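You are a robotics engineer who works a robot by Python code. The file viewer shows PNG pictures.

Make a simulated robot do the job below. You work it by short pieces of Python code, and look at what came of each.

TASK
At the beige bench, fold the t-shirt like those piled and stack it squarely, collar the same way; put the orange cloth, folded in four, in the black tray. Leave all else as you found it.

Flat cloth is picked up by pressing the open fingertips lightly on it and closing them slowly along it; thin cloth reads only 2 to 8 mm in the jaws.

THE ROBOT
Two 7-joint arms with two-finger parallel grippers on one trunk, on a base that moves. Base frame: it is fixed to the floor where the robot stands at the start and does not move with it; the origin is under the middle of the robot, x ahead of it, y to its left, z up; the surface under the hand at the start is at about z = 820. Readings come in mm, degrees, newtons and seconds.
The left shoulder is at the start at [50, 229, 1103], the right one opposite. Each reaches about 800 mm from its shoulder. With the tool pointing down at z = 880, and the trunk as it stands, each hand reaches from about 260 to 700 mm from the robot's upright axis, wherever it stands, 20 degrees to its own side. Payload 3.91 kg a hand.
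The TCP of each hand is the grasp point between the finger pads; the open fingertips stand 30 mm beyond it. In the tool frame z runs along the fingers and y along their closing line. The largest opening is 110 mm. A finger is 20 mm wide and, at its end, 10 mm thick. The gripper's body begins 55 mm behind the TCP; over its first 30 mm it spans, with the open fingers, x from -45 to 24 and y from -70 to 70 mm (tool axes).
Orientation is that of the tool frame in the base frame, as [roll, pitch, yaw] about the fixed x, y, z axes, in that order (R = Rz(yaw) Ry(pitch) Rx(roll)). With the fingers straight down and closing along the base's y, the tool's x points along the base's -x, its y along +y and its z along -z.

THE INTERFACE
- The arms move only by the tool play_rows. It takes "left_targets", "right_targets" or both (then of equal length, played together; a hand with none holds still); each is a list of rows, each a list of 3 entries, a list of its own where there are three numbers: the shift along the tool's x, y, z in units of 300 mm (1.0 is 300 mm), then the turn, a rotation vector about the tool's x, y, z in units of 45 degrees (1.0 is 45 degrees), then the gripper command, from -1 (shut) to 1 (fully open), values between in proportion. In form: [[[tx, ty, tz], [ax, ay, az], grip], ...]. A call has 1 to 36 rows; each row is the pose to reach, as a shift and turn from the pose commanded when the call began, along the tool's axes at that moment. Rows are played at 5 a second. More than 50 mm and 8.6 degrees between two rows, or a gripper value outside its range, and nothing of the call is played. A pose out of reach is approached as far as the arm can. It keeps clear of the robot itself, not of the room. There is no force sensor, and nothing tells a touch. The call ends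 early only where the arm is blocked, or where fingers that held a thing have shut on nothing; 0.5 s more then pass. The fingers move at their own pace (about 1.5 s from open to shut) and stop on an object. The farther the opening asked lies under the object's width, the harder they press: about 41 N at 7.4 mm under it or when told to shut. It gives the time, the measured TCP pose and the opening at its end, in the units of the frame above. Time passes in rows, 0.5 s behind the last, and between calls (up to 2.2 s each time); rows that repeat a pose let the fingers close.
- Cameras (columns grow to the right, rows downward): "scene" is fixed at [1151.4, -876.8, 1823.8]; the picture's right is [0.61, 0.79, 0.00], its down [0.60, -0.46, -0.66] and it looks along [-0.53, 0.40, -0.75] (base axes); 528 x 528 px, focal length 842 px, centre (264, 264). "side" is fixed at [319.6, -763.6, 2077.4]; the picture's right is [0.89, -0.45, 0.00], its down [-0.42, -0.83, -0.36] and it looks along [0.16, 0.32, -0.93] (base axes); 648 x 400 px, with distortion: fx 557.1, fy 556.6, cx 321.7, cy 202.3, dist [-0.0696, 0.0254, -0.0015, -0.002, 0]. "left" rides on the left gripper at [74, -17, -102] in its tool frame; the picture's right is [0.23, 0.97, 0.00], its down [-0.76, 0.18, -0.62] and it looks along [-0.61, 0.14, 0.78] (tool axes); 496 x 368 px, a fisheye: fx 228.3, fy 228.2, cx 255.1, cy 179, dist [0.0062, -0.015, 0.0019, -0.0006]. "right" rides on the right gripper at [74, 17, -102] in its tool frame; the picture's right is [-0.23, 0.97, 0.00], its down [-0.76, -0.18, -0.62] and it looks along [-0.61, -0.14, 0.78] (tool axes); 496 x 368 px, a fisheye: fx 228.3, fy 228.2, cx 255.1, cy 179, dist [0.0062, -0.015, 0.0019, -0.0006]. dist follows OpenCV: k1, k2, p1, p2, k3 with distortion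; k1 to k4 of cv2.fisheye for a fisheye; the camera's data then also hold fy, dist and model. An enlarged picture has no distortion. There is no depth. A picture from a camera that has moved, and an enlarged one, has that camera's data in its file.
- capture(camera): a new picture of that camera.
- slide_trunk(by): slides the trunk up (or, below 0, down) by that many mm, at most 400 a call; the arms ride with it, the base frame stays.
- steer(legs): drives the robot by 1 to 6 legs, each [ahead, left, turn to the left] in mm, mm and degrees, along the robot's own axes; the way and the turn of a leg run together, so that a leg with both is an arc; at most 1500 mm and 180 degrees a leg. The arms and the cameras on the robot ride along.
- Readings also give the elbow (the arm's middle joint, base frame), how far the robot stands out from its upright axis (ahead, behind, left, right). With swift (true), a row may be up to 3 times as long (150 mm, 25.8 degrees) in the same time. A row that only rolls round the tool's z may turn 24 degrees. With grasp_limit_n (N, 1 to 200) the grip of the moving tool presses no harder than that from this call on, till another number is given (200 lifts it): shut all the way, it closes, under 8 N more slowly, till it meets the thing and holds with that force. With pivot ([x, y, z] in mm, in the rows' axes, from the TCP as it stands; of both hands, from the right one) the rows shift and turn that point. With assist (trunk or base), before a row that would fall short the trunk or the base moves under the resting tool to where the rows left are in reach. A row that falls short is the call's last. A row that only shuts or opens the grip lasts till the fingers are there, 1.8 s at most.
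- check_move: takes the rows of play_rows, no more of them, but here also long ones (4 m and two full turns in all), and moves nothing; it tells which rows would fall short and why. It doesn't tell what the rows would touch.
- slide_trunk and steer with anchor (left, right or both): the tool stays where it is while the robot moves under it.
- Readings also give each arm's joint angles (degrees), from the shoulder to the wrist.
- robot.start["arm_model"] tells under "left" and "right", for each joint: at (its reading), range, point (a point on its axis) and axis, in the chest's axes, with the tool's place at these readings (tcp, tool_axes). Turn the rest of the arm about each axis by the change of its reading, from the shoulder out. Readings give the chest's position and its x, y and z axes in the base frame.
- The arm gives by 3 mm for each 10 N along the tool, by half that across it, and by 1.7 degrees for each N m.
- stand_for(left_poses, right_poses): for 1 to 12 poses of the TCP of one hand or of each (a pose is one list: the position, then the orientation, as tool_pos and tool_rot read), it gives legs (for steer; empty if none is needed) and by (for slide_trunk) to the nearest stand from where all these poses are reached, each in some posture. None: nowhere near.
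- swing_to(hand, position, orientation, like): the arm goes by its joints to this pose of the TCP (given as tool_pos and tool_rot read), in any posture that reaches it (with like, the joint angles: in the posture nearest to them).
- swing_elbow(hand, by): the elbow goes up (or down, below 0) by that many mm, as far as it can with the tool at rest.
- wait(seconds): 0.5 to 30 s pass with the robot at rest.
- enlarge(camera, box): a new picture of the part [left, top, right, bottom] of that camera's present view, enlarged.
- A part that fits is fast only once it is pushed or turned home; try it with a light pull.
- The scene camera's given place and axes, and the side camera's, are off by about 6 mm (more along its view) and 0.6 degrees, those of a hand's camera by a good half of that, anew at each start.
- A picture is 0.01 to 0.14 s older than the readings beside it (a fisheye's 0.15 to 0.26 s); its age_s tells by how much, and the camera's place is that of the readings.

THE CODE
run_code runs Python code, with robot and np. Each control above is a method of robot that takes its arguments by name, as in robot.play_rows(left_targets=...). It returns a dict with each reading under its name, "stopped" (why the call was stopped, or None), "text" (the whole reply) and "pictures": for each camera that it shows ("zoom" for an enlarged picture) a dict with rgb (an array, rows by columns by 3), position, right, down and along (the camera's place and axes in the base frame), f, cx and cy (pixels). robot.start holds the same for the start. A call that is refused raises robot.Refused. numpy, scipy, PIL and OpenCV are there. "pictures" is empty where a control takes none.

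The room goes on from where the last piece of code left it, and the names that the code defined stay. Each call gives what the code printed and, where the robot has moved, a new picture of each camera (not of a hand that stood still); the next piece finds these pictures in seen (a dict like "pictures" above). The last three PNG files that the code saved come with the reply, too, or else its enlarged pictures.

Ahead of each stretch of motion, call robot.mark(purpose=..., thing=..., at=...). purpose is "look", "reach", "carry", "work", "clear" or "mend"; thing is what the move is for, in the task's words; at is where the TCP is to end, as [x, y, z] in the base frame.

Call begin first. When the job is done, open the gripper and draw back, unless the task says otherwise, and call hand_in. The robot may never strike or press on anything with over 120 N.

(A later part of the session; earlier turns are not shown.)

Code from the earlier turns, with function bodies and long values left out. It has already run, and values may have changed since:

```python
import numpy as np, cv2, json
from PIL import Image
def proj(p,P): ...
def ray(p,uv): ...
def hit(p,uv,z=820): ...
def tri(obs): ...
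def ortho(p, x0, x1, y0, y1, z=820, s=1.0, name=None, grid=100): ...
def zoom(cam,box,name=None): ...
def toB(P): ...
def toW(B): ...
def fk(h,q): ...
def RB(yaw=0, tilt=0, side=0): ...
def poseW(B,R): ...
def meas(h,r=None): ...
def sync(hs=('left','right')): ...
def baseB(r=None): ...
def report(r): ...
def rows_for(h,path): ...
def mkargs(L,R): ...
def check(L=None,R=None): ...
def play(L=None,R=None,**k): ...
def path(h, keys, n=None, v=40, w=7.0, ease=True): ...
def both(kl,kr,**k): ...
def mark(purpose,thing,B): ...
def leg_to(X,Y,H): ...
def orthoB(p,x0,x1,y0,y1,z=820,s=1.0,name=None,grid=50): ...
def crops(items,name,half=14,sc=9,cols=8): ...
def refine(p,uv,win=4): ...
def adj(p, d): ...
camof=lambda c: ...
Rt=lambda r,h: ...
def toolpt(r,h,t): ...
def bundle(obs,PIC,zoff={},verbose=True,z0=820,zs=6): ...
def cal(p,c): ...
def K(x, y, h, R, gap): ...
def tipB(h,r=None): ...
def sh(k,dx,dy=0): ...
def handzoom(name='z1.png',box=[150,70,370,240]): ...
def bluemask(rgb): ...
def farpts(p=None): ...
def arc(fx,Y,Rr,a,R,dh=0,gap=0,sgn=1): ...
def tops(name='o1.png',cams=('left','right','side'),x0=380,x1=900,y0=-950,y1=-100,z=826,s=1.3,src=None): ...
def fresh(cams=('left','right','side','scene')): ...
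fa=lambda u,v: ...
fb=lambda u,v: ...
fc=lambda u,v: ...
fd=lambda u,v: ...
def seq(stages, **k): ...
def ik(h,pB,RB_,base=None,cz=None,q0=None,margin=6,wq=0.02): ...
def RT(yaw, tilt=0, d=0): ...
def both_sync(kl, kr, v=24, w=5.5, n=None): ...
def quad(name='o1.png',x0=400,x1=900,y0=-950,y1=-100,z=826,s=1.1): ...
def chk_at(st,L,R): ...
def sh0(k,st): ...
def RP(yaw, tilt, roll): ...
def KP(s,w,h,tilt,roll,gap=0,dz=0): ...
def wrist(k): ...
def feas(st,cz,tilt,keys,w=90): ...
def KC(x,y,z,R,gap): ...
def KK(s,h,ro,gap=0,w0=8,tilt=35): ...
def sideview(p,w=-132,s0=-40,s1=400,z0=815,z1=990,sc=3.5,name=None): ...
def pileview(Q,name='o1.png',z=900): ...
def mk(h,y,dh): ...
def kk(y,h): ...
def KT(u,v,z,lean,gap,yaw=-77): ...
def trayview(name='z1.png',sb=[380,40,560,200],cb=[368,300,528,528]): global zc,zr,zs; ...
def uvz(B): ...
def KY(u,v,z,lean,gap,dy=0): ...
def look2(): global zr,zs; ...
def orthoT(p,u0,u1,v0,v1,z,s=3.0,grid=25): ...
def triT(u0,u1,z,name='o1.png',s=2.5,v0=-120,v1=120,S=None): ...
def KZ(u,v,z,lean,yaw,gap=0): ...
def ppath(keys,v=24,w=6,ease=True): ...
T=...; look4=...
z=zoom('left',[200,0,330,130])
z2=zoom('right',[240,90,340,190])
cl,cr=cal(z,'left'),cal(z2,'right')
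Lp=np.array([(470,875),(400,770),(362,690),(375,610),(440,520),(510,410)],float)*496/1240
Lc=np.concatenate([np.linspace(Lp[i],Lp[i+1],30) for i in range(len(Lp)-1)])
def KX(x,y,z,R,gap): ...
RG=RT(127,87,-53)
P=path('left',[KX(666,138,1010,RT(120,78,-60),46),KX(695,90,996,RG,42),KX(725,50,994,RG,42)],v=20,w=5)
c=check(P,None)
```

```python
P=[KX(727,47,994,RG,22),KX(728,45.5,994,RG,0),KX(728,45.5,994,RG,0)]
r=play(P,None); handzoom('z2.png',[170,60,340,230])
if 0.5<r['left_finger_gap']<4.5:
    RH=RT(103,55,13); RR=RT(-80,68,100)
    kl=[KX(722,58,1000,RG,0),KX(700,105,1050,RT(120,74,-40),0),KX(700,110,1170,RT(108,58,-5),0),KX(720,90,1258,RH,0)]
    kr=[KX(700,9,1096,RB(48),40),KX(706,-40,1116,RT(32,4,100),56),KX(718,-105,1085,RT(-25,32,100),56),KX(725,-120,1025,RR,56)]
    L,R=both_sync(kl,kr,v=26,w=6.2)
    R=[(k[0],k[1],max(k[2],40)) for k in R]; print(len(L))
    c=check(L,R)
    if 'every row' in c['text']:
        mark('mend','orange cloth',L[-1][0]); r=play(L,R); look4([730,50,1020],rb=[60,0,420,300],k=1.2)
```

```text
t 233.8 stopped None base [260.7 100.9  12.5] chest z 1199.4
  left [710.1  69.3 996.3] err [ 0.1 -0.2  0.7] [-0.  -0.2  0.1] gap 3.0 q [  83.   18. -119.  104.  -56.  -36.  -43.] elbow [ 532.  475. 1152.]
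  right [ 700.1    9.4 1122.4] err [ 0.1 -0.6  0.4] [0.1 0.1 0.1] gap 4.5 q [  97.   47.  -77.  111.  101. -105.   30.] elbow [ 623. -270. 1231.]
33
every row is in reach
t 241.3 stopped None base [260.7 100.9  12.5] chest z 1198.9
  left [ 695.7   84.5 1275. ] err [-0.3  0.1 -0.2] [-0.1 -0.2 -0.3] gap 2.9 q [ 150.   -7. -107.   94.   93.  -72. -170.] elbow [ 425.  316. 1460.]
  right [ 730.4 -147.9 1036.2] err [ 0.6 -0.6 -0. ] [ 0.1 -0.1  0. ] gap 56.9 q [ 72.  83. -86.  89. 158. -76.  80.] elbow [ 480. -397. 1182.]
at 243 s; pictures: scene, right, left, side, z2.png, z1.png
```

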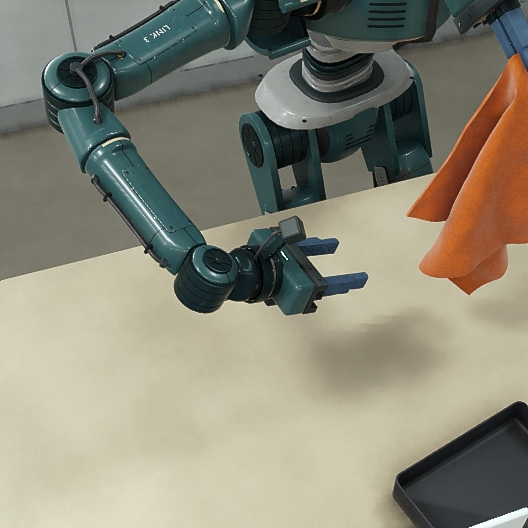

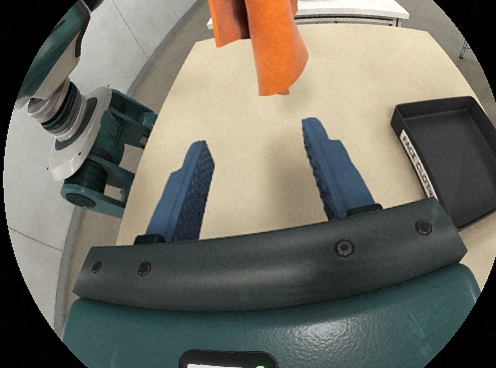

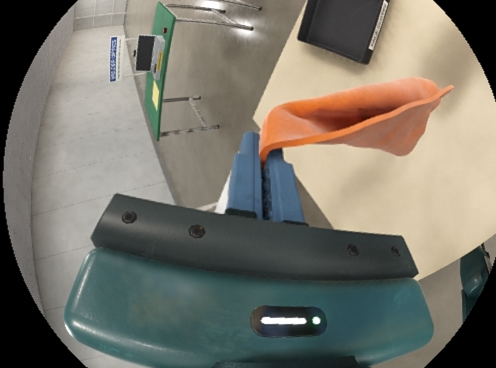

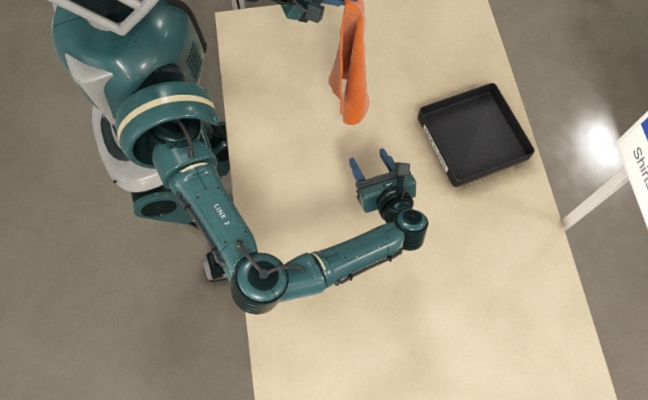

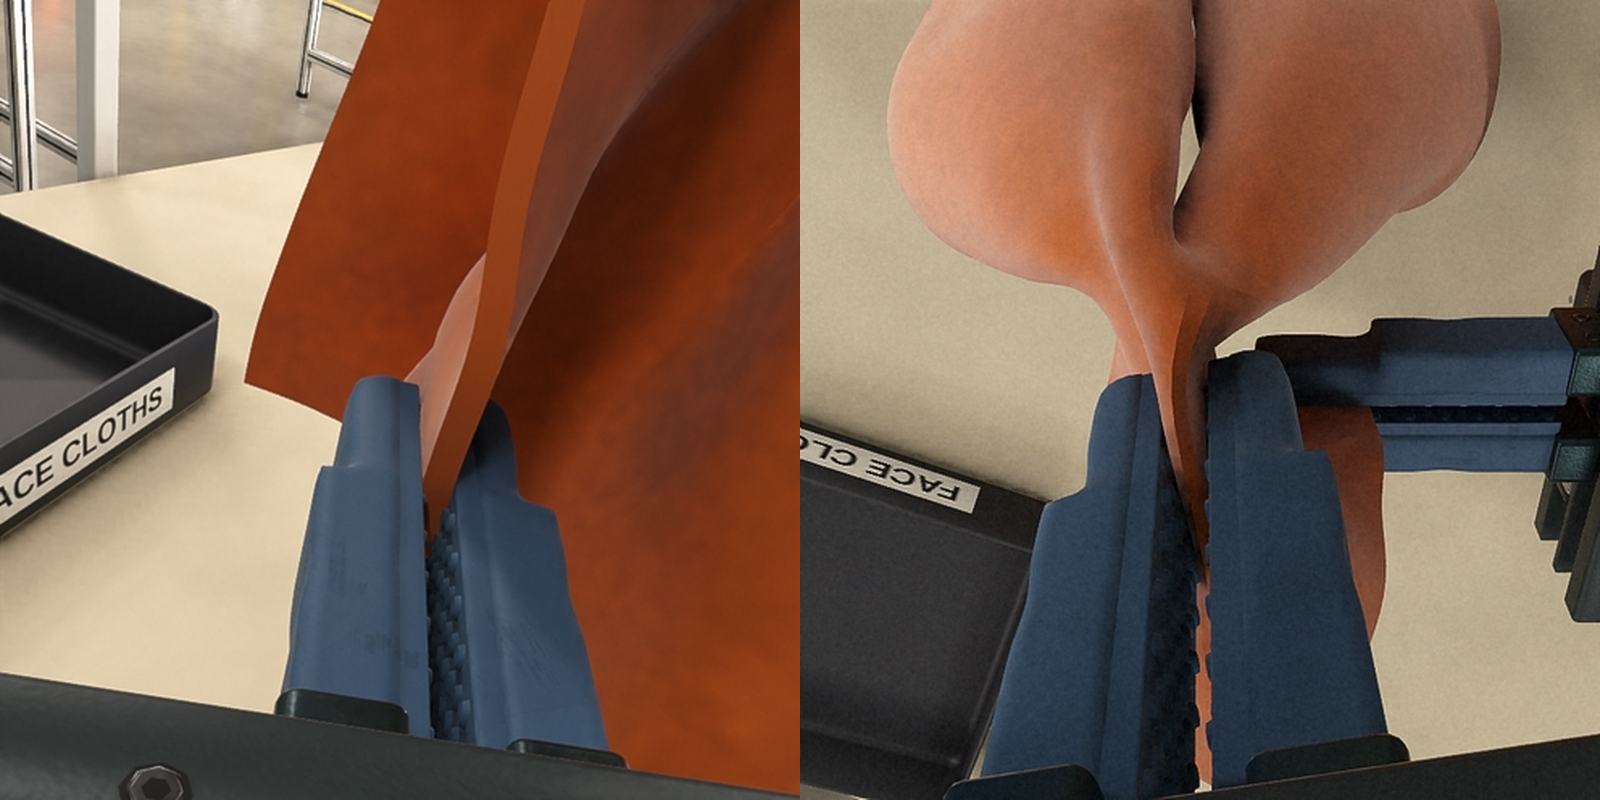

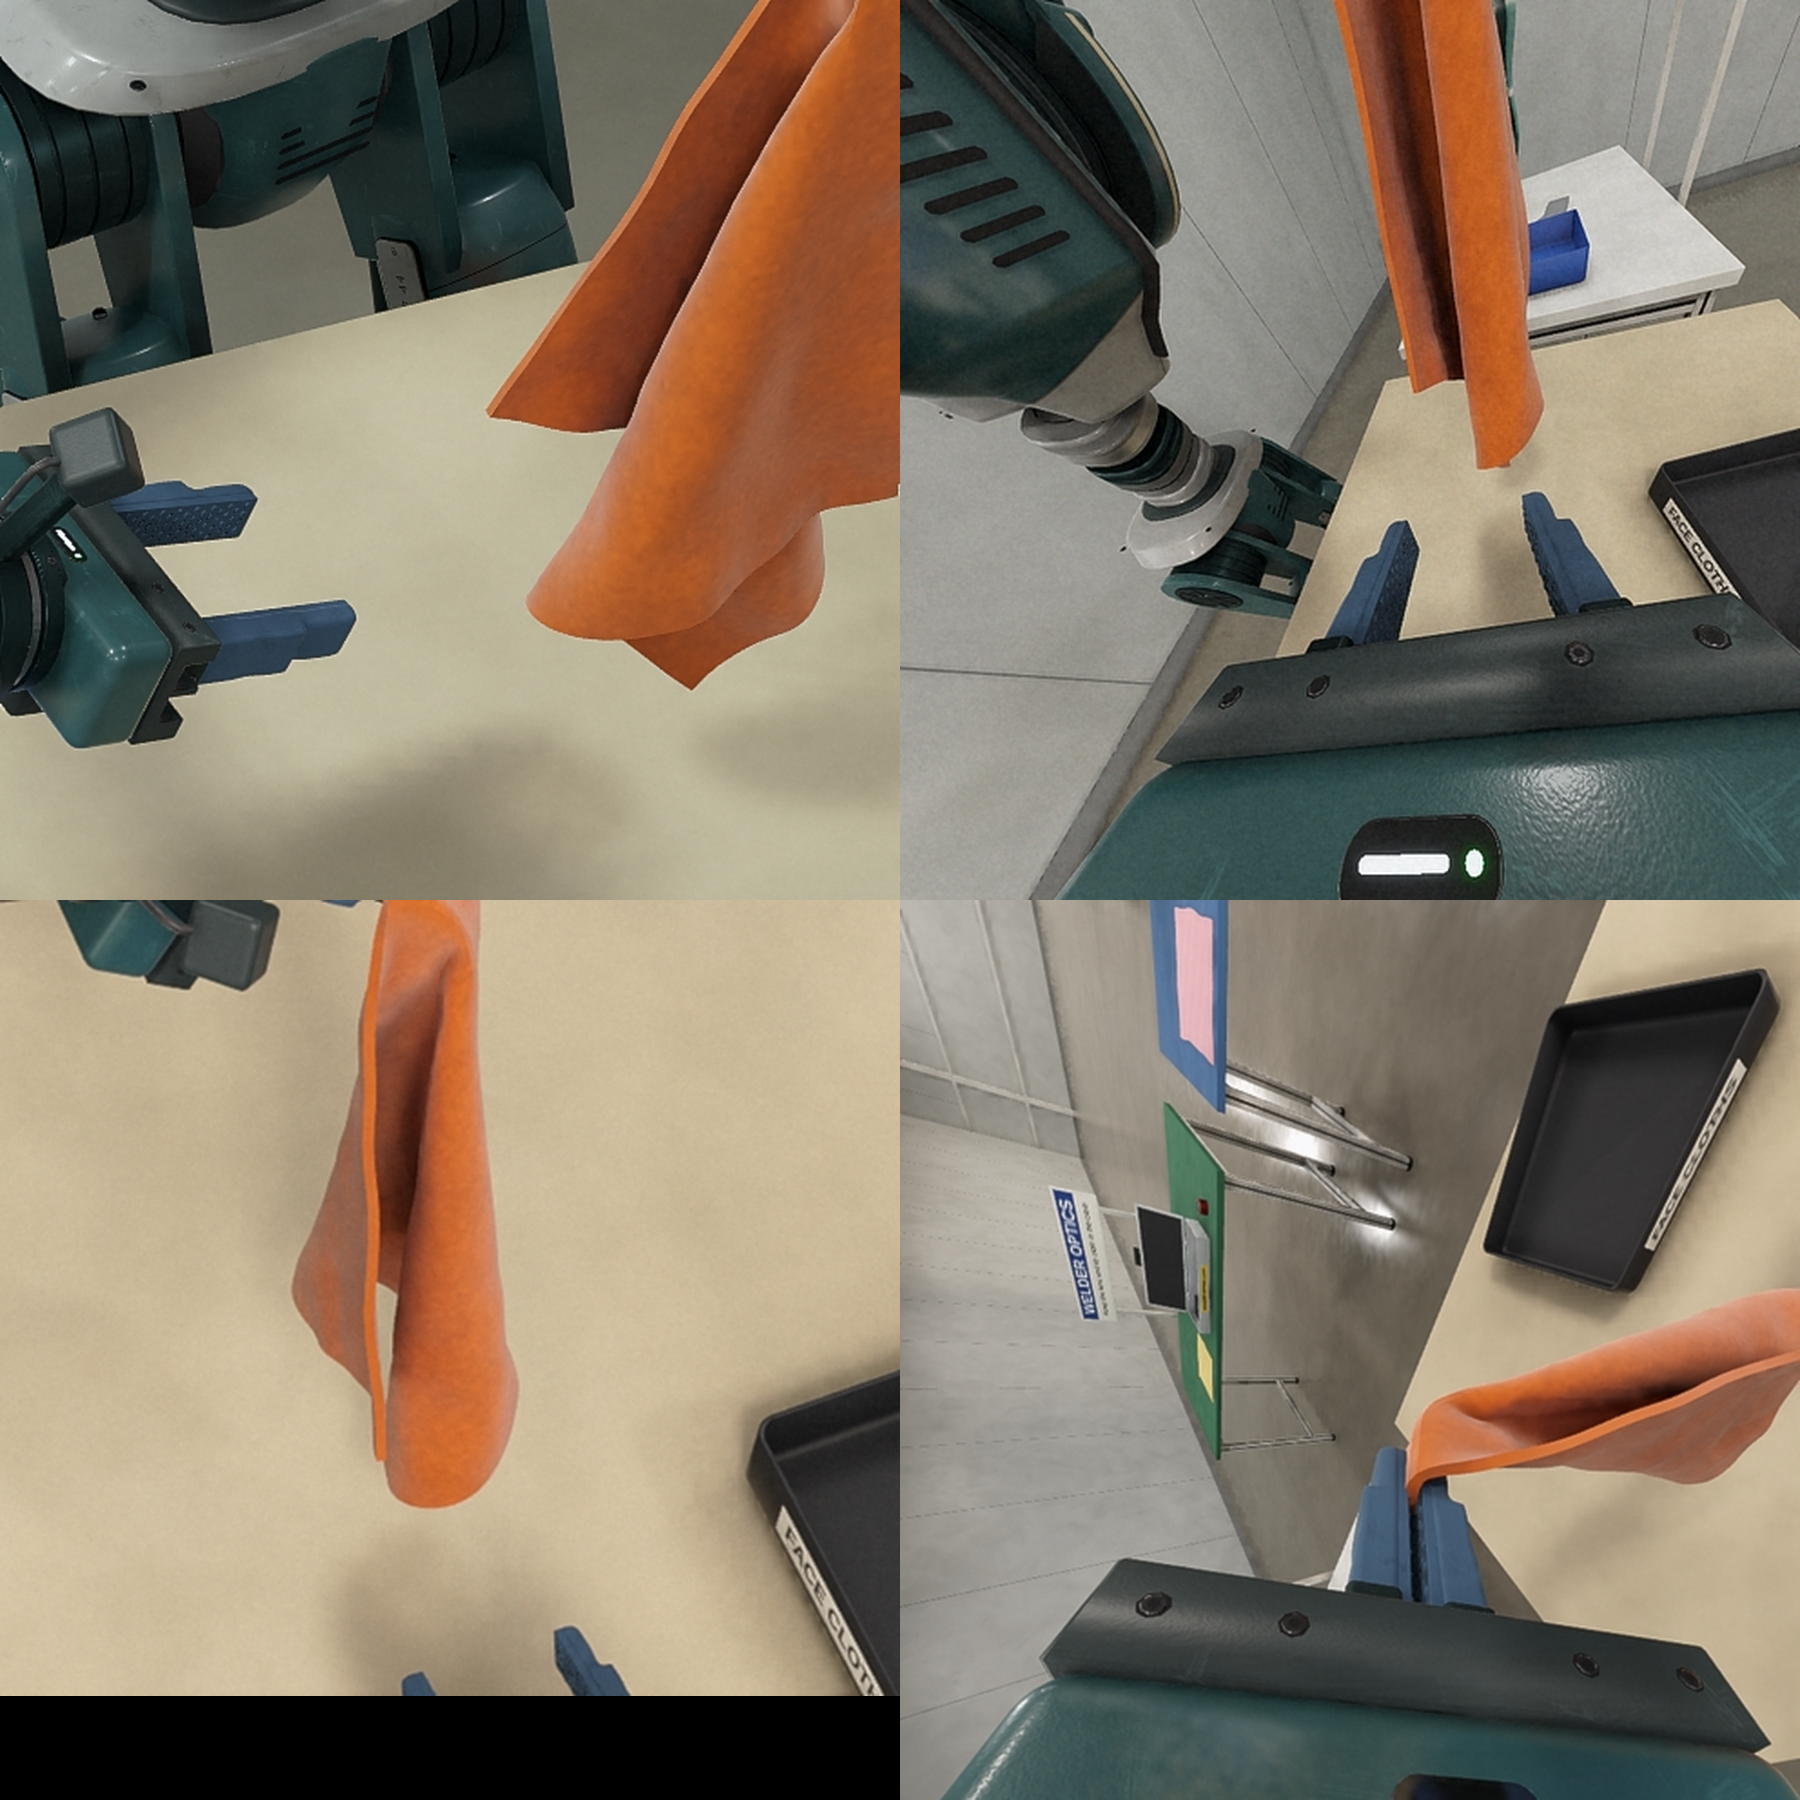

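```python
print('A_R',T((489,414),(379,1461),(1418,392)))
def match(p,poly):
    poly=np.array(poly,float); C=np.concatenate([np.linspace(poly[i],poly[i+1],40) for i in range(len(poly)-1)])
    return min((T(p,tuple(q)) for q in C),key=lambda t:t[1][0])
edgeR=[(1418,392),(1405,320),(1385,230),(1365,130),(1340,0)]
for p in[(520,372),(560,314),(605,247),(650,183)]: print(p,match(p,edgeR))
sideR=[(1418,392),(1447,378),(1462,378)]
for p in[(530,420),(580,432),(625,428)]: print('side',p,match(p,sideR),match(p,[(379,1461),(372,1405),(325,1355),(293,1295)]))
print('cone',T((530,600),(435,1506)),T((530,600),(1485,466)))
print('low',T((692,689),(1506,467)))
print(tipB('left'),tipB('right'))
```

```text
A_R (array([ 689.8,  -25.7, 1041.2]), [3.1, 1.2, 3.0])
(520, 372) (array([ 685.1,  -10.5, 1050.3]), [0.1, 0.1])
(560, 314) (array([ 686.9,    0.8, 1079.2]), [0.1, 0.1])
(605, 247) (array([ 686.5,   14.6, 1108.7]), [0.0, 0.0])
(650, 183) (array([ 687.1,   27.7, 1136.5]), [0.1, 0.1])
side (530, 420) (array([ 703.2,  -14. , 1042.7]), [0.0, 0.0]) (array([ 691.5,   -6. , 1028.8]), [0.1, 0.1])
side (580, 432) (array([ 707.2,    7.1, 1032.8]), [0.0, 0.0]) (array([ 693.2,   17.2, 1016.2]), [0.1, 0.1])
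side (625, 428) (array([ 701.5,   31.7, 1021.5]), [0.0, 0.0]) (array([ 684.7,   44.4, 1001.3]), [0.1, 0.1])
cone (array([722. ,  -7.7, 957.4]), [2.1, 2.1]) (array([721.6,  -9. , 961.2]), [3.7, 3.7])
low (array([733. ,  74.4, 885. ]), [3.9, 3.9])
[ 719.8   89.9 1257.9] [ 725.6 -120.5 1025. ]
at 243 s; pictures: none, as the robot has not moved
```

```python
RG2=RT(-90,64,90)
P=path('right',[KX(700,-72,1066,RT(-86,66,94),40),KX(688,-28,1067,RG2,32),KX(688,9,1049,RG2,32)],v=18,w=5); print(len(P))
c=check(None,P)
if 'every row' in c['text']:
    mark('mend','orange cloth',P[-1][0]); r=play(None,P); look4([690,0,1060],rb=[150,30,370,250],lb=[250,20,496,260],k=0.7)
```

```text
11
every row is in reach
t 247.9 stopped None base [260.7 100.9  12.5] chest z 1198.9
  left [ 695.9   84.5 1275.4] err [-0.2 -0.   0.2] [-0.1 -0.2 -0.3] gap 2.9 q [ 150.   -7. -107.   94.   93.  -72. -170.] elbow [ 425.  316. 1460.]
  right [ 688.2  -18.3 1061.9] err [ 0.2 -0.4 -0.3] [-0.2  0.1  0.3] gap 32.9 q [ 72.  83. -82. 119. 143. -44. 108.] elbow [ 477. -398. 1185.]
at 248 s; pictures: scene, right, side, z1.png
```

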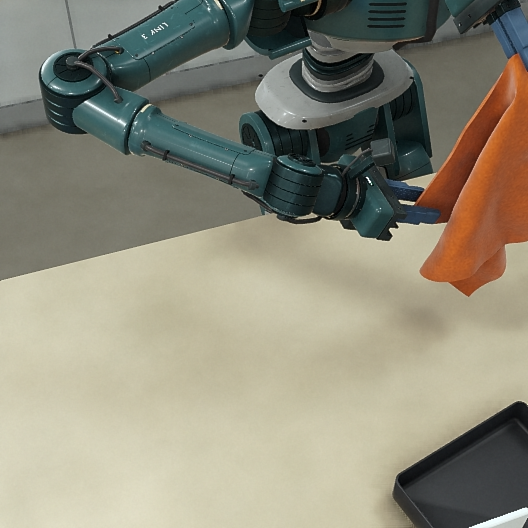

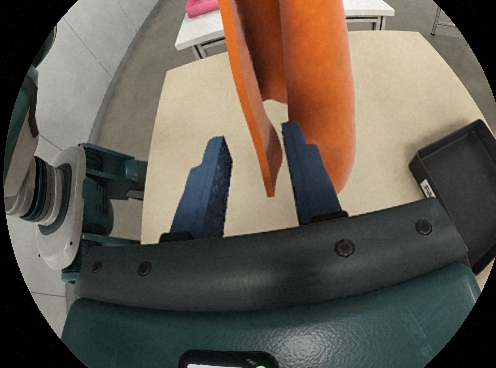

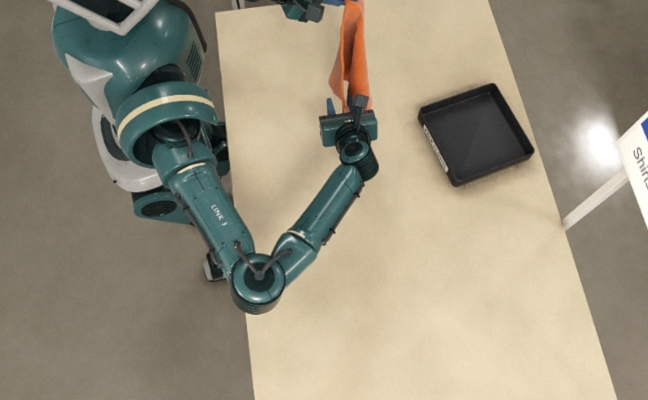

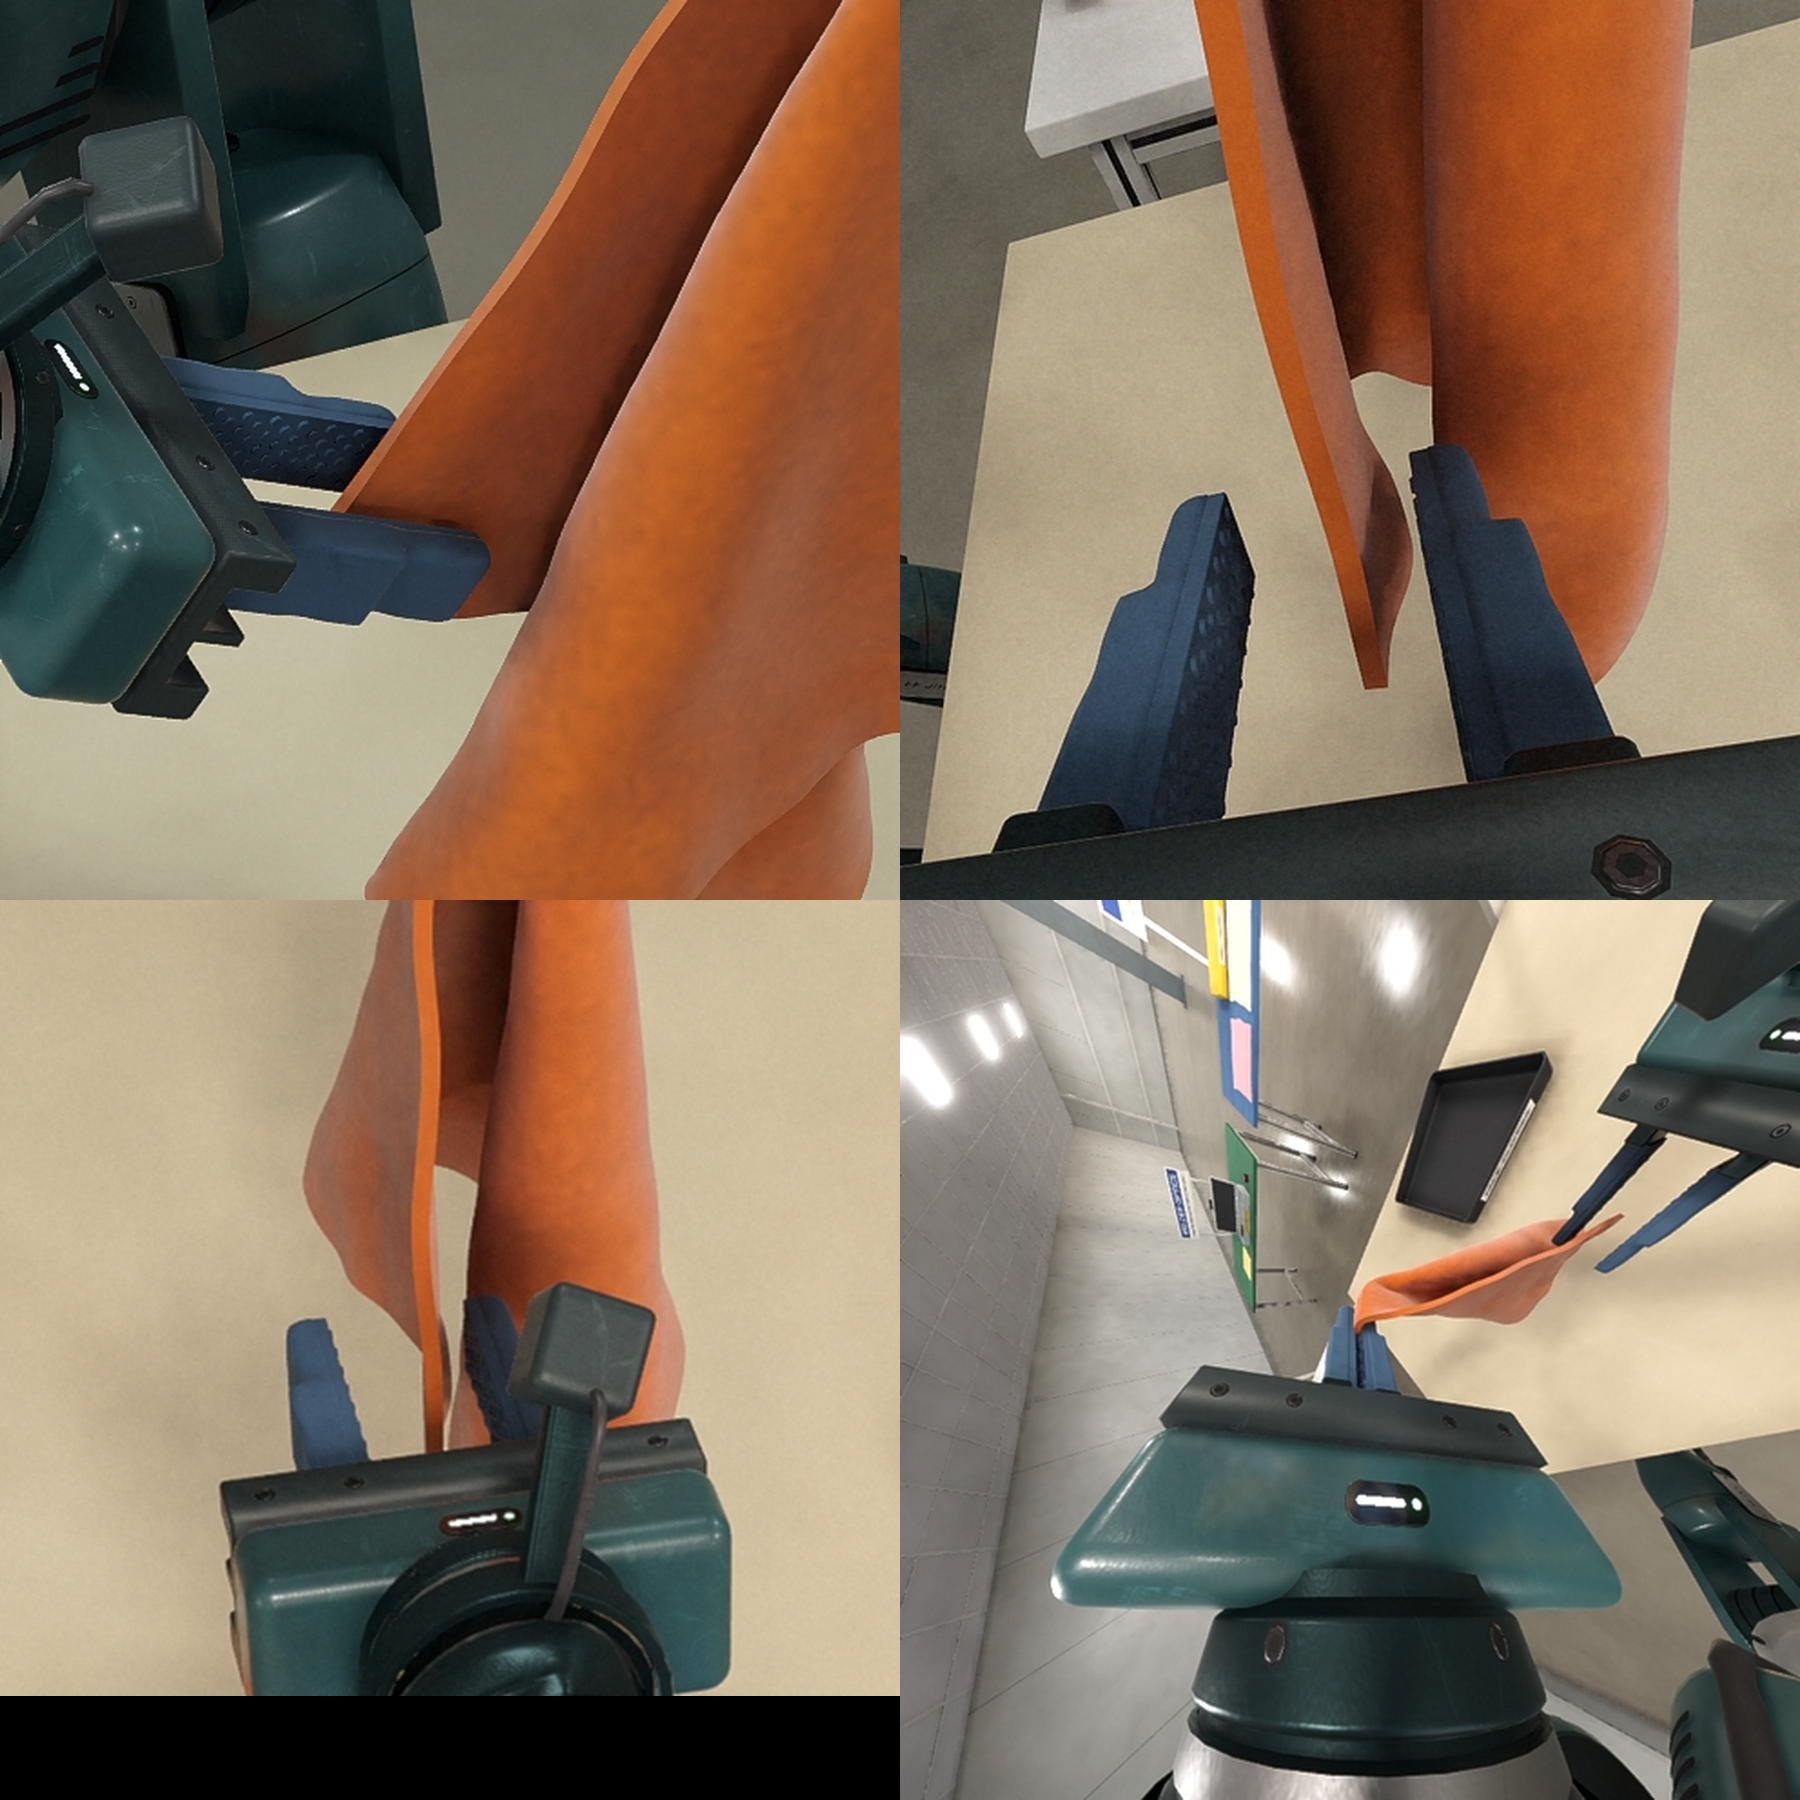

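```python
r=play(None,[KX(690,8,1049,RG2,14),KX(691,8,1049,RG2,0),KX(691,8,1049,RG2,0)])
TH=8.0; E0=np.array([640,25.]); ee=np.array([np.cos(np.radians(TH)),np.sin(np.radians(TH))]); nn=np.array([-ee[1],ee[0]])
def KE(h,e,z,lean,half=124,dn=0,gap=0):
    sg=1 if h=='left' else -1
    p=E0+e*ee+(sg*half+dn)*nn; R=RT(TH+90*sg,lean,TH); return KX(p[0],p[1],z+(0 if h=='left' else 5),R,gap)
stg=[(0,1125,32),(30,1085,28),(110,1030,22),(170,965,22),(120,925,28),(60,880,32),(28,845,35)]
for h in('left','right'):
    q=None
    for s_ in stg:
        k=KE(h,*s_); q,e,el=ik(h,k[0],k[1],None,None,q); print(h,s_,q.round(0),round(e,1),el.round(0))
kl=[KX(690,118,1200,RT(101,45,11),0),KE('left',*stg[0])]
kr=[KX(680,-45,1085,RT(-86,42,60),0),KE('right',*stg[0])]
L,R=both_sync(kl,kr,v=22,w=5); print(len(L),[round(float(np.linalg.norm(l[0]+30*l[1][:,2]-r_[0]-30*r_[1][:,2]))) for l,r_ in zip(L,R)])
c=check(L+[KE('left',*s_) for s_ in stg[1:]],R+[KE('right',*s_) for s_ in stg[1:]])
```

```text
t 248.7 stopped None base [260.7 100.9  12.5] chest z 1198.9
  left [ 695.9   84.5 1275.4] err [-0.2 -0.   0.2] [-0.1 -0.2 -0.3] gap 2.9 q [ 150.   -7. -107.   94.   93.  -72. -170.] elbow [ 425.  316. 1460.]
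  right [ 691.8  -20.1 1062.1] err [ 0.8 -1.1 -0.1] [ 0.3 -0.1  0.1] gap 2.9 q [ 72.  83. -82. 118. 144. -44. 107.] elbow [ 478. -398. 1184.]
left (0, 1125, 32) [ 142.    7. -107.  120.  100.  -65. -166.] 0.0 [ 446.  397. 1440.]
left (30, 1085, 28) [ 126.    8. -105.  116.   90.  -72. -166.] 7.3 [ 501.  415. 1378.]
left (110, 1030, 22) [ 129.   -0. -125.  106.   90.  -51. -166.] 46.0 [ 507.  371. 1384.]
left (170, 965, 22) [ 125.  -11. -141.   95.   90.  -34. -166.] 52.3 [ 526.  322. 1359.]
left (120, 925, 28) [ 123.  -14. -141.   98.   87.  -36. -163.] 0.0 [ 530.  308. 1350.]
left (60, 880, 32) [ 117.  -16. -139.  109.   62.  -46. -135.] 0.0 [ 543.  299. 1321.]
left (28, 845, 35) [ 108.  -17. -139.  112.   51.  -57. -126.] 0.0 [ 558.  296. 1277.]
right (0, 1125, 32) [103.  80. -69. 143.  90. -97. 157.] 12.0 [ 494. -391. 1223.]
right (30, 1085, 28) [ 96.  79. -75. 141.  82. -92. 156.] 0.0 [ 501. -388. 1213.]
right (110, 1030, 22) [ 89.  69. -81. 123.  76. -85. 148.] 0.0 [ 548. -359. 1200.]
right (170, 965, 22) [ 83.  62. -85. 109.  68. -76. 144.] 0.0 [ 575. -334. 1179.]
right (120, 925, 28) [ 76.  69. -89. 124.  53. -69. 156.] 0.0 [ 541. -362. 1167.]
right (60, 880, 32) [ 55.  75. -83. 134.  33. -67. 166.] 0.0 [ 504. -381. 1144.]
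right (28, 845, 35) [ 16.  73. -54. 137.  17. -67. 166.] 0.0 [ 463. -387. 1099.]
18 [223, 220, 216, 212, 208, 204, 201, 200, 200, 201, 204, 208, 213, 220, 227, 235, 242, 248]
left hand would fall short: row 20, 21, 22 (row 20: joint 7 at its end (1 is at the shoulder); short by 71.0 mm and 4.0 degrees; another posture of the arm reaches the last pose; with assist the robot looks for a place from which the rows are in reach)
right hand would fall short: row 16, 17, 18 (row 16: joint 4 at its end (1 is at the shoulder); short by 7.0 mm and 4.0 degrees; another posture of the arm reaches the last pose; with assist the robot looks for a place from which the rows are in reach)
at 249 s; pictures: scene, right, side
```

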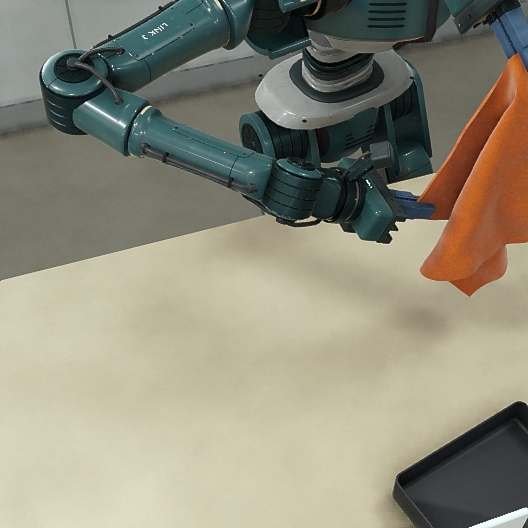

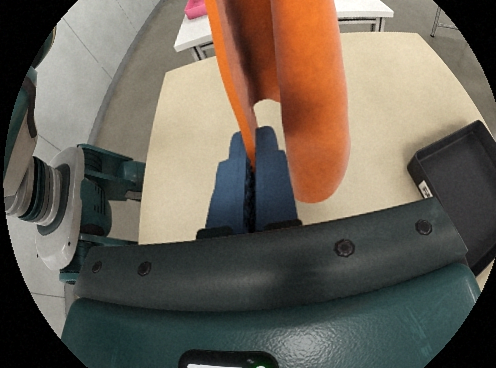

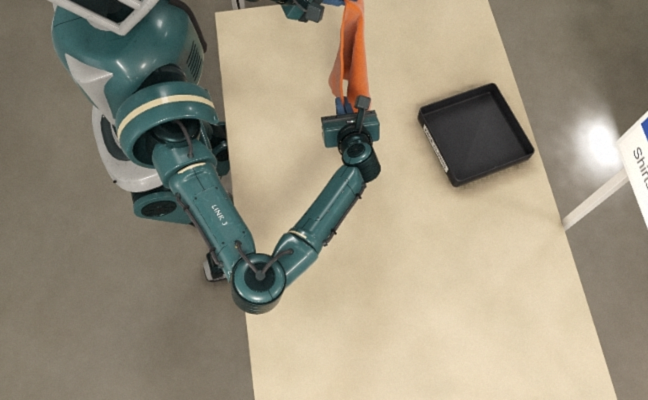

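```python
E0=np.array([665,28.])
stg=[(-22,1122,24),(-5,1085,24),(80,1030,22),(165,965,22),(120,925,26),(60,880,28),(28,845,30)]
kl=[KX(700,115,1232,RT(110,66,-25),0),KX(690,128,1205,RT(112,80,-62),0),KX(675,135,1180,RT(104,72,-77),0),KX(655,140,1150,RT(100,40,-72),0),KE('left',*stg[0])]
kr=[KX(690,-12,1085,RT(-89,58,88),0),KX(686,-35,1120,RT(-88,50,84),0),KX(680,-50,1138,RT(-86,42,76),0),KX(672,-70,1136,RT(-84,30,56),0),KE('right',*stg[0])]
L,R=both_sync(kl,kr,v=24,w=6.4); print(len(L),[round(float(np.linalg.norm(l[0]+30*l[1][:,2]-r_[0]-30*r_[1][:,2]))) for l,r_ in zip(L,R)])
q=None
for k in L[::2]:
    q,e,el=ik('left',k[0],k[1],None,None,q,margin=2); print(q.round(0),round(e,1),el.round(0))
n=len(L); idx=list(range(n))
while len(idx)>29: idx.pop(len(idx)-3-2*(n-len(idx)))
c=check([L[i] for i in idx]+[KE('left',*s_) for s_ in stg[1:]],[R[i] for i in idx]+[KE('right',*s_) for s_ in stg[1:]])
```

```text
37 [223, 220, 217, 213, 210, 206, 203, 200, 197, 195, 192, 190, 188, 187, 186, 185, 184, 184, 184, 186, 190, 193, 196, 199, 203, 207, 212, 216, 221, 225, 229, 233, 236, 240, 243, 246, 248]
[ 150.   -5. -107.   98.   92.  -70. -166.] 0.0 [ 425.  327. 1462.]
[ 149.    0. -107.  104.   86.  -65. -158.] 0.0 [ 423.  353. 1463.]
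[ 148.    6. -107.  111.   79.  -60. -150.] 0.0 [ 423.  384. 1459.]
[ 145.   12. -107.  118.   70.  -55. -141.] 0.0 [ 427.  419. 1447.]
[ 140.   19. -106.  123.   60.  -51. -134.] 0.0 [ 436.  458. 1424.]
[ 132.   26. -105.  127.   49.  -46. -127.] 0.0 [ 446.  497. 1388.]
[ 122.   34. -102.  128.   40.  -37. -123.] 0.0 [ 451.  537. 1338.]
[ 112.   40.  -99.  127.   35.  -24. -121.] 0.0 [ 448.  565. 1290.]
[ 109.   43. -101.  124.   37.   -9. -121.] 0.0 [ 440.  576. 1275.]
[ 120.   40. -116.  119.   36.    9. -114.] 0.0 [ 432.  566. 1316.]
[ 129.   35. -128.  113.   30.   26. -104.] 0.0 [ 433.  542. 1354.]
[ 137.   29. -134.  112.   27.   29.  -97.] 0.0 [ 426.  514. 1391.]
[ 147.   19. -141.  112.   24.   31.  -89.] 0.0 [ 409.  461. 1441.]
[ 156.   10. -145.  112.   22.   33.  -83.] 0.0 [ 388.  405. 1473.]
[ 161.    3. -145.  112.   15.   33.  -74.] 0.0 [ 372.  365. 1487.]
[ 167.   -4. -145.  113.   12.   33.  -69.] 0.0 [ 352.  320. 1495.]
[ 168.   -6. -140.  113.   -5.   33.  -50.] 0.0 [ 346.  309. 1496.]
[ 168.   -7. -135.  114.  -22.   35.  -33.] 0.0 [ 347.  302. 1495.]
[ 168.   -8. -131.  114.  -34.   39.  -21.] 0.0 [ 347.  293. 1494.]
every row is in reach
at 249 s; pictures: scene, side
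```

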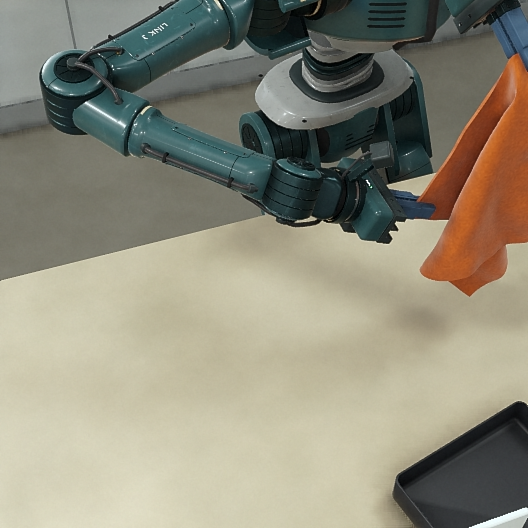

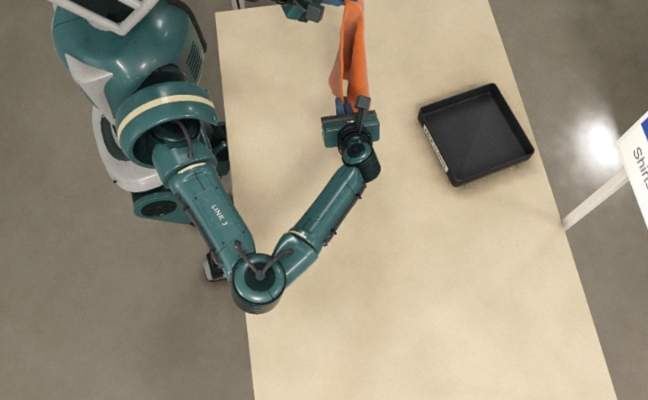

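```python
L,R=both_sync(kl,kr,v=25,w=6.7); print(len(L))
c=check(L,R)
if 'every row' in c['text']:
    mark('mend','orange cloth',L[-1][0]); r=play(L,R); look4([650,25,980],k=1.5)
```

```text
35
every row is in reach
t 256.5 stopped None base [260.7 100.9  12.5] chest z 1199.6
  left [ 616.1  146.4 1150.8] err [2.2 0.4 1.4] [-2.3  1.1 -0.5] gap 2.9 q [ 170.  -10. -134.  114.  -25.   36.  -30.] elbow [ 339.  286. 1495.]
  right [ 649.  -100.5 1154. ] err [ 0.6 -1.  -0.4] [0.1 0.1 0. ] gap 2.9 q [103.  78. -70. 139.  94. -99. 156.] elbow [ 504. -385. 1226.]
at 258 s; pictures: scene, right, left, side, z1.png
```

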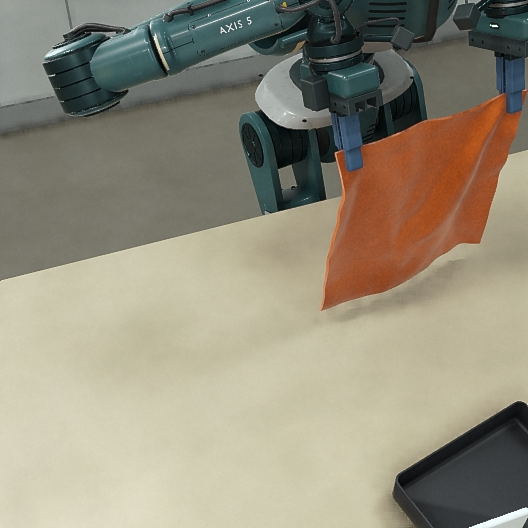

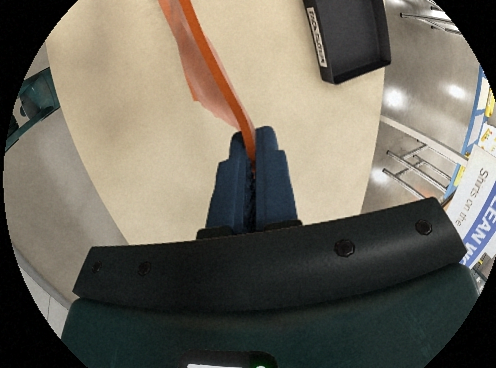

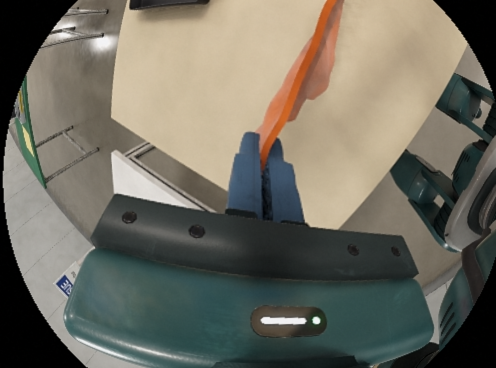

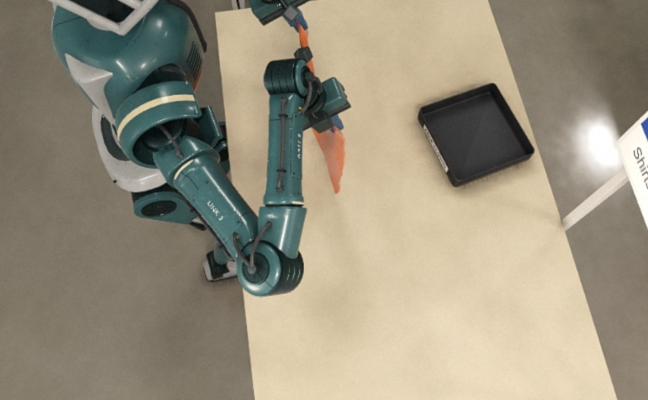

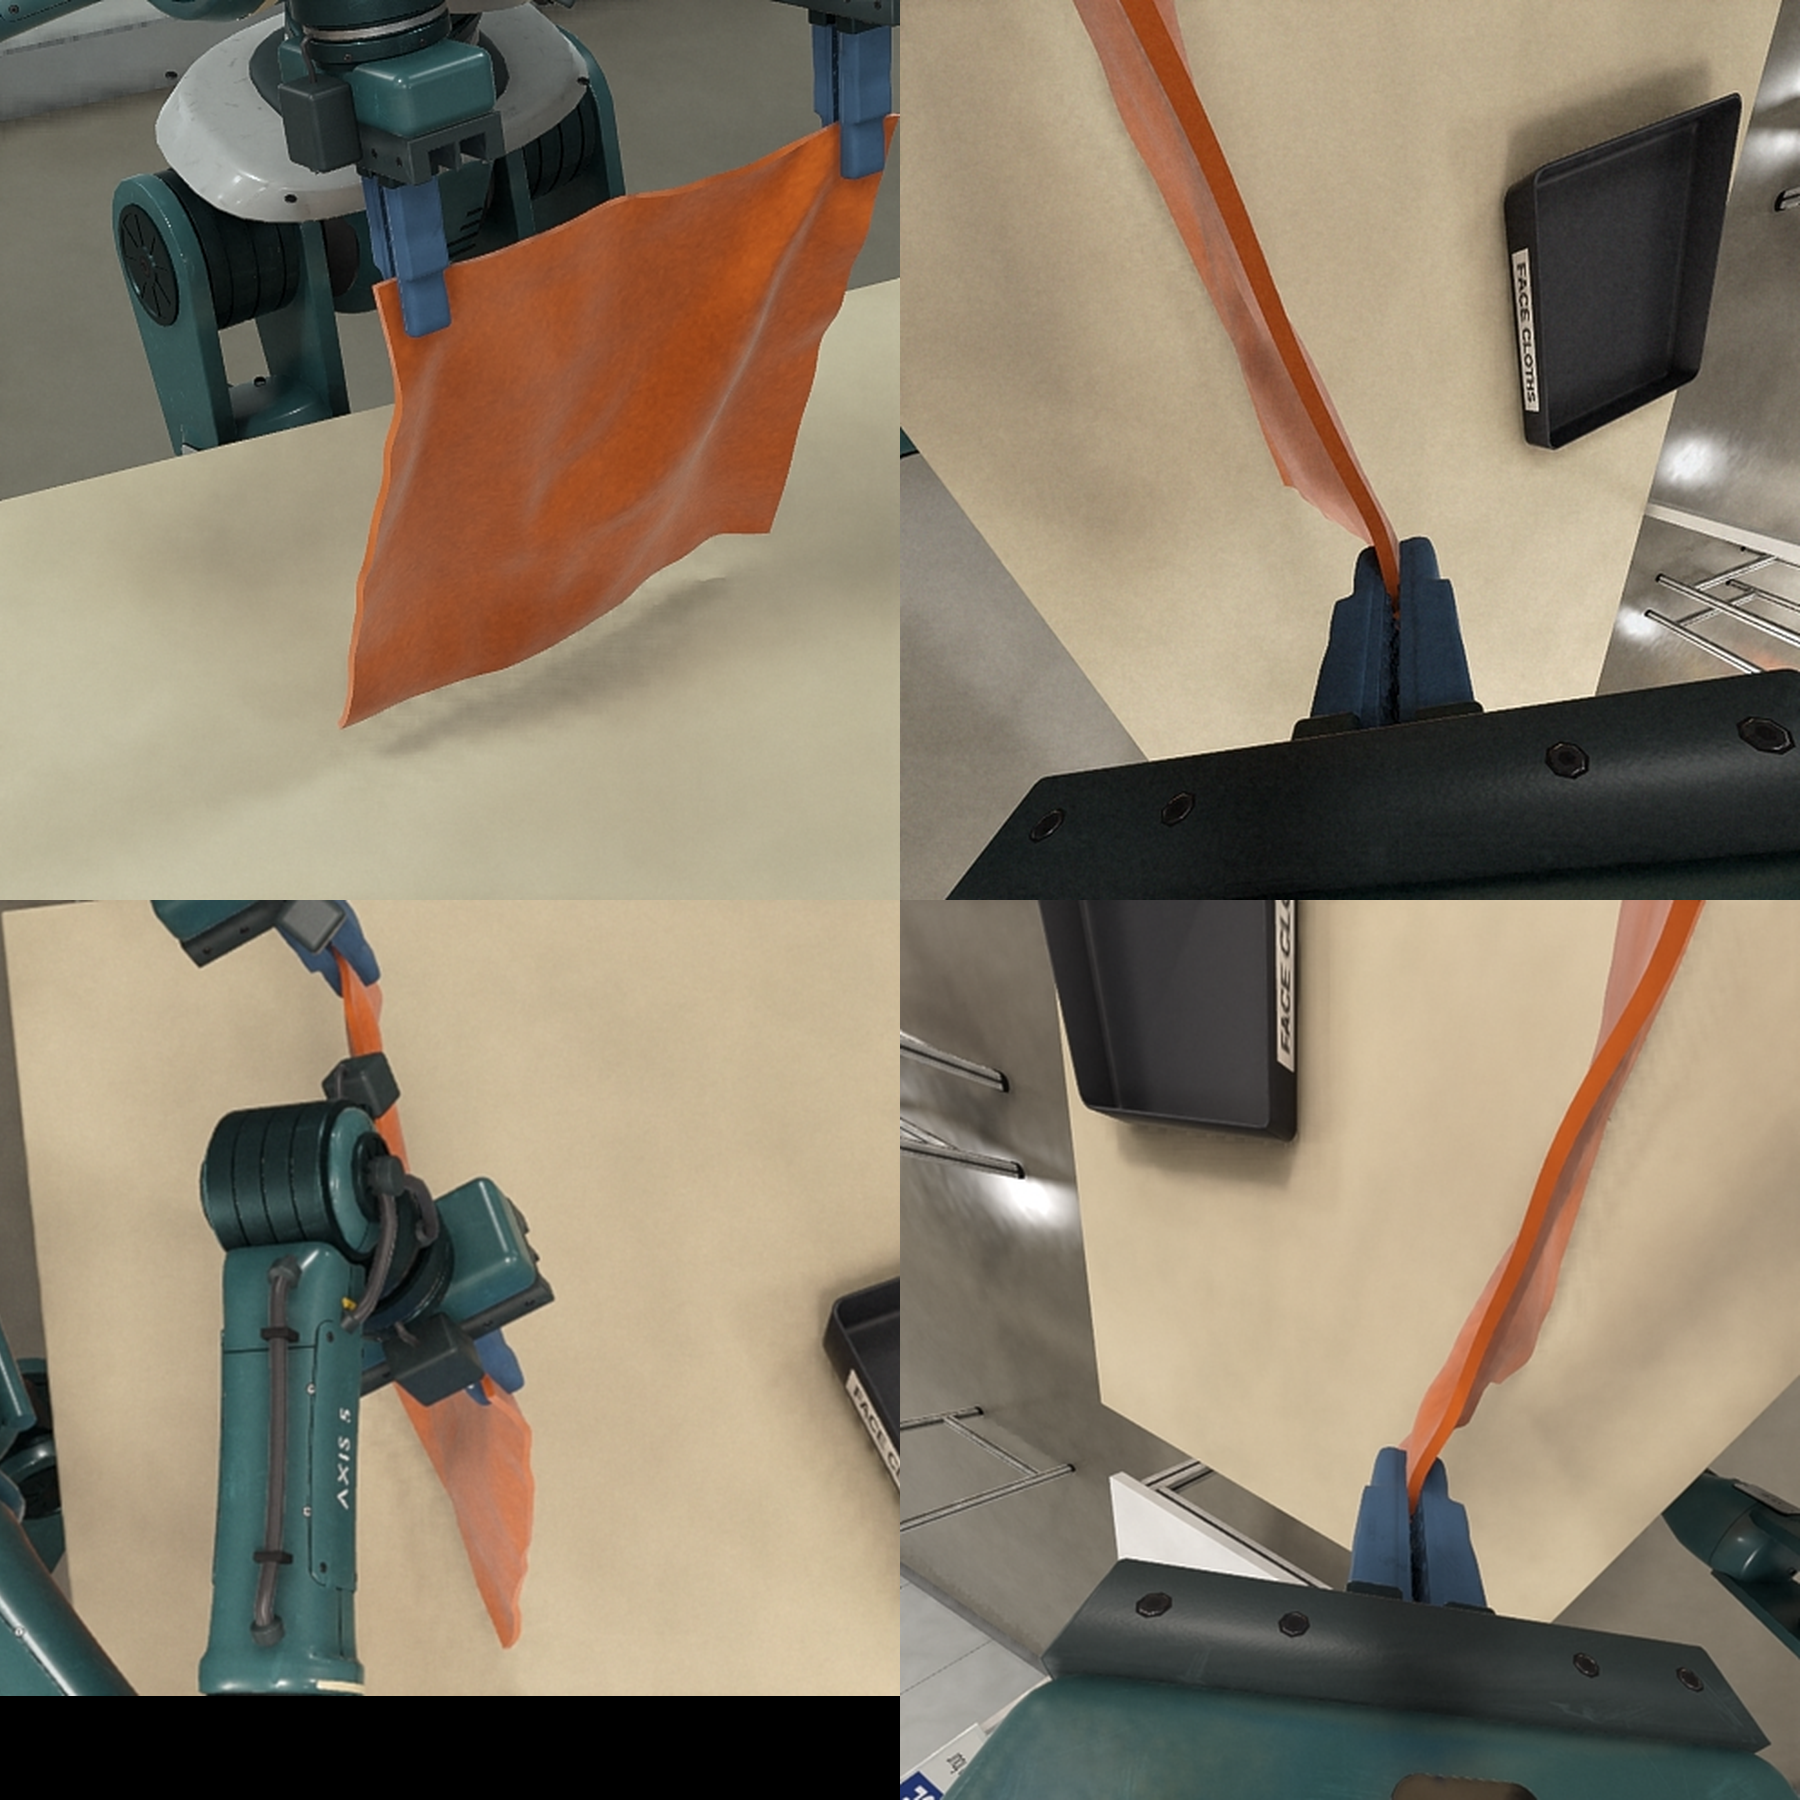

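```python
def enz(B): d=np.asarray(B[:2])-E0; return np.array([d@ee,d@nn,B[2]]).round(0)
X,e=T((343,727),(510,1646),(1286,485)); print('bottom right',enz(X),e)
X,e=T((770,532),(1490,1382)); print('bottom left',enz(X),e)
r=robot.swing_elbow(hand='left',by=-230); report(r)
print(enz(tipB('left')),enz(tipB('right')))
```

```text
bottom right [ -18. -152.  848.] [2.9, 3.7, 6.3]
bottom left [-13. 135. 866.] [4.0, 4.0]
t 262.4 stopped None base [260.7 100.9  12.5] chest z 1199.9
  left [ 615.9  146.8 1151.4] err [2.  0.8 2. ] [-2.1  0.8 -0.5] gap 2.9 q [103.  11. -76. 114. -95. 101.   8.] elbow [ 543.  439. 1272.]
  right [ 648.8 -100.3 1154.2] err [ 0.4 -0.8 -0.2] [0.1 0.1 0. ] gap 2.9 q [103.  78. -70. 139.  94. -99. 156.] elbow [ 503. -386. 1226.]
[ -20.  123. 1124.] [ -22. -125. 1127.]
at 263 s; pictures: scene, side
```

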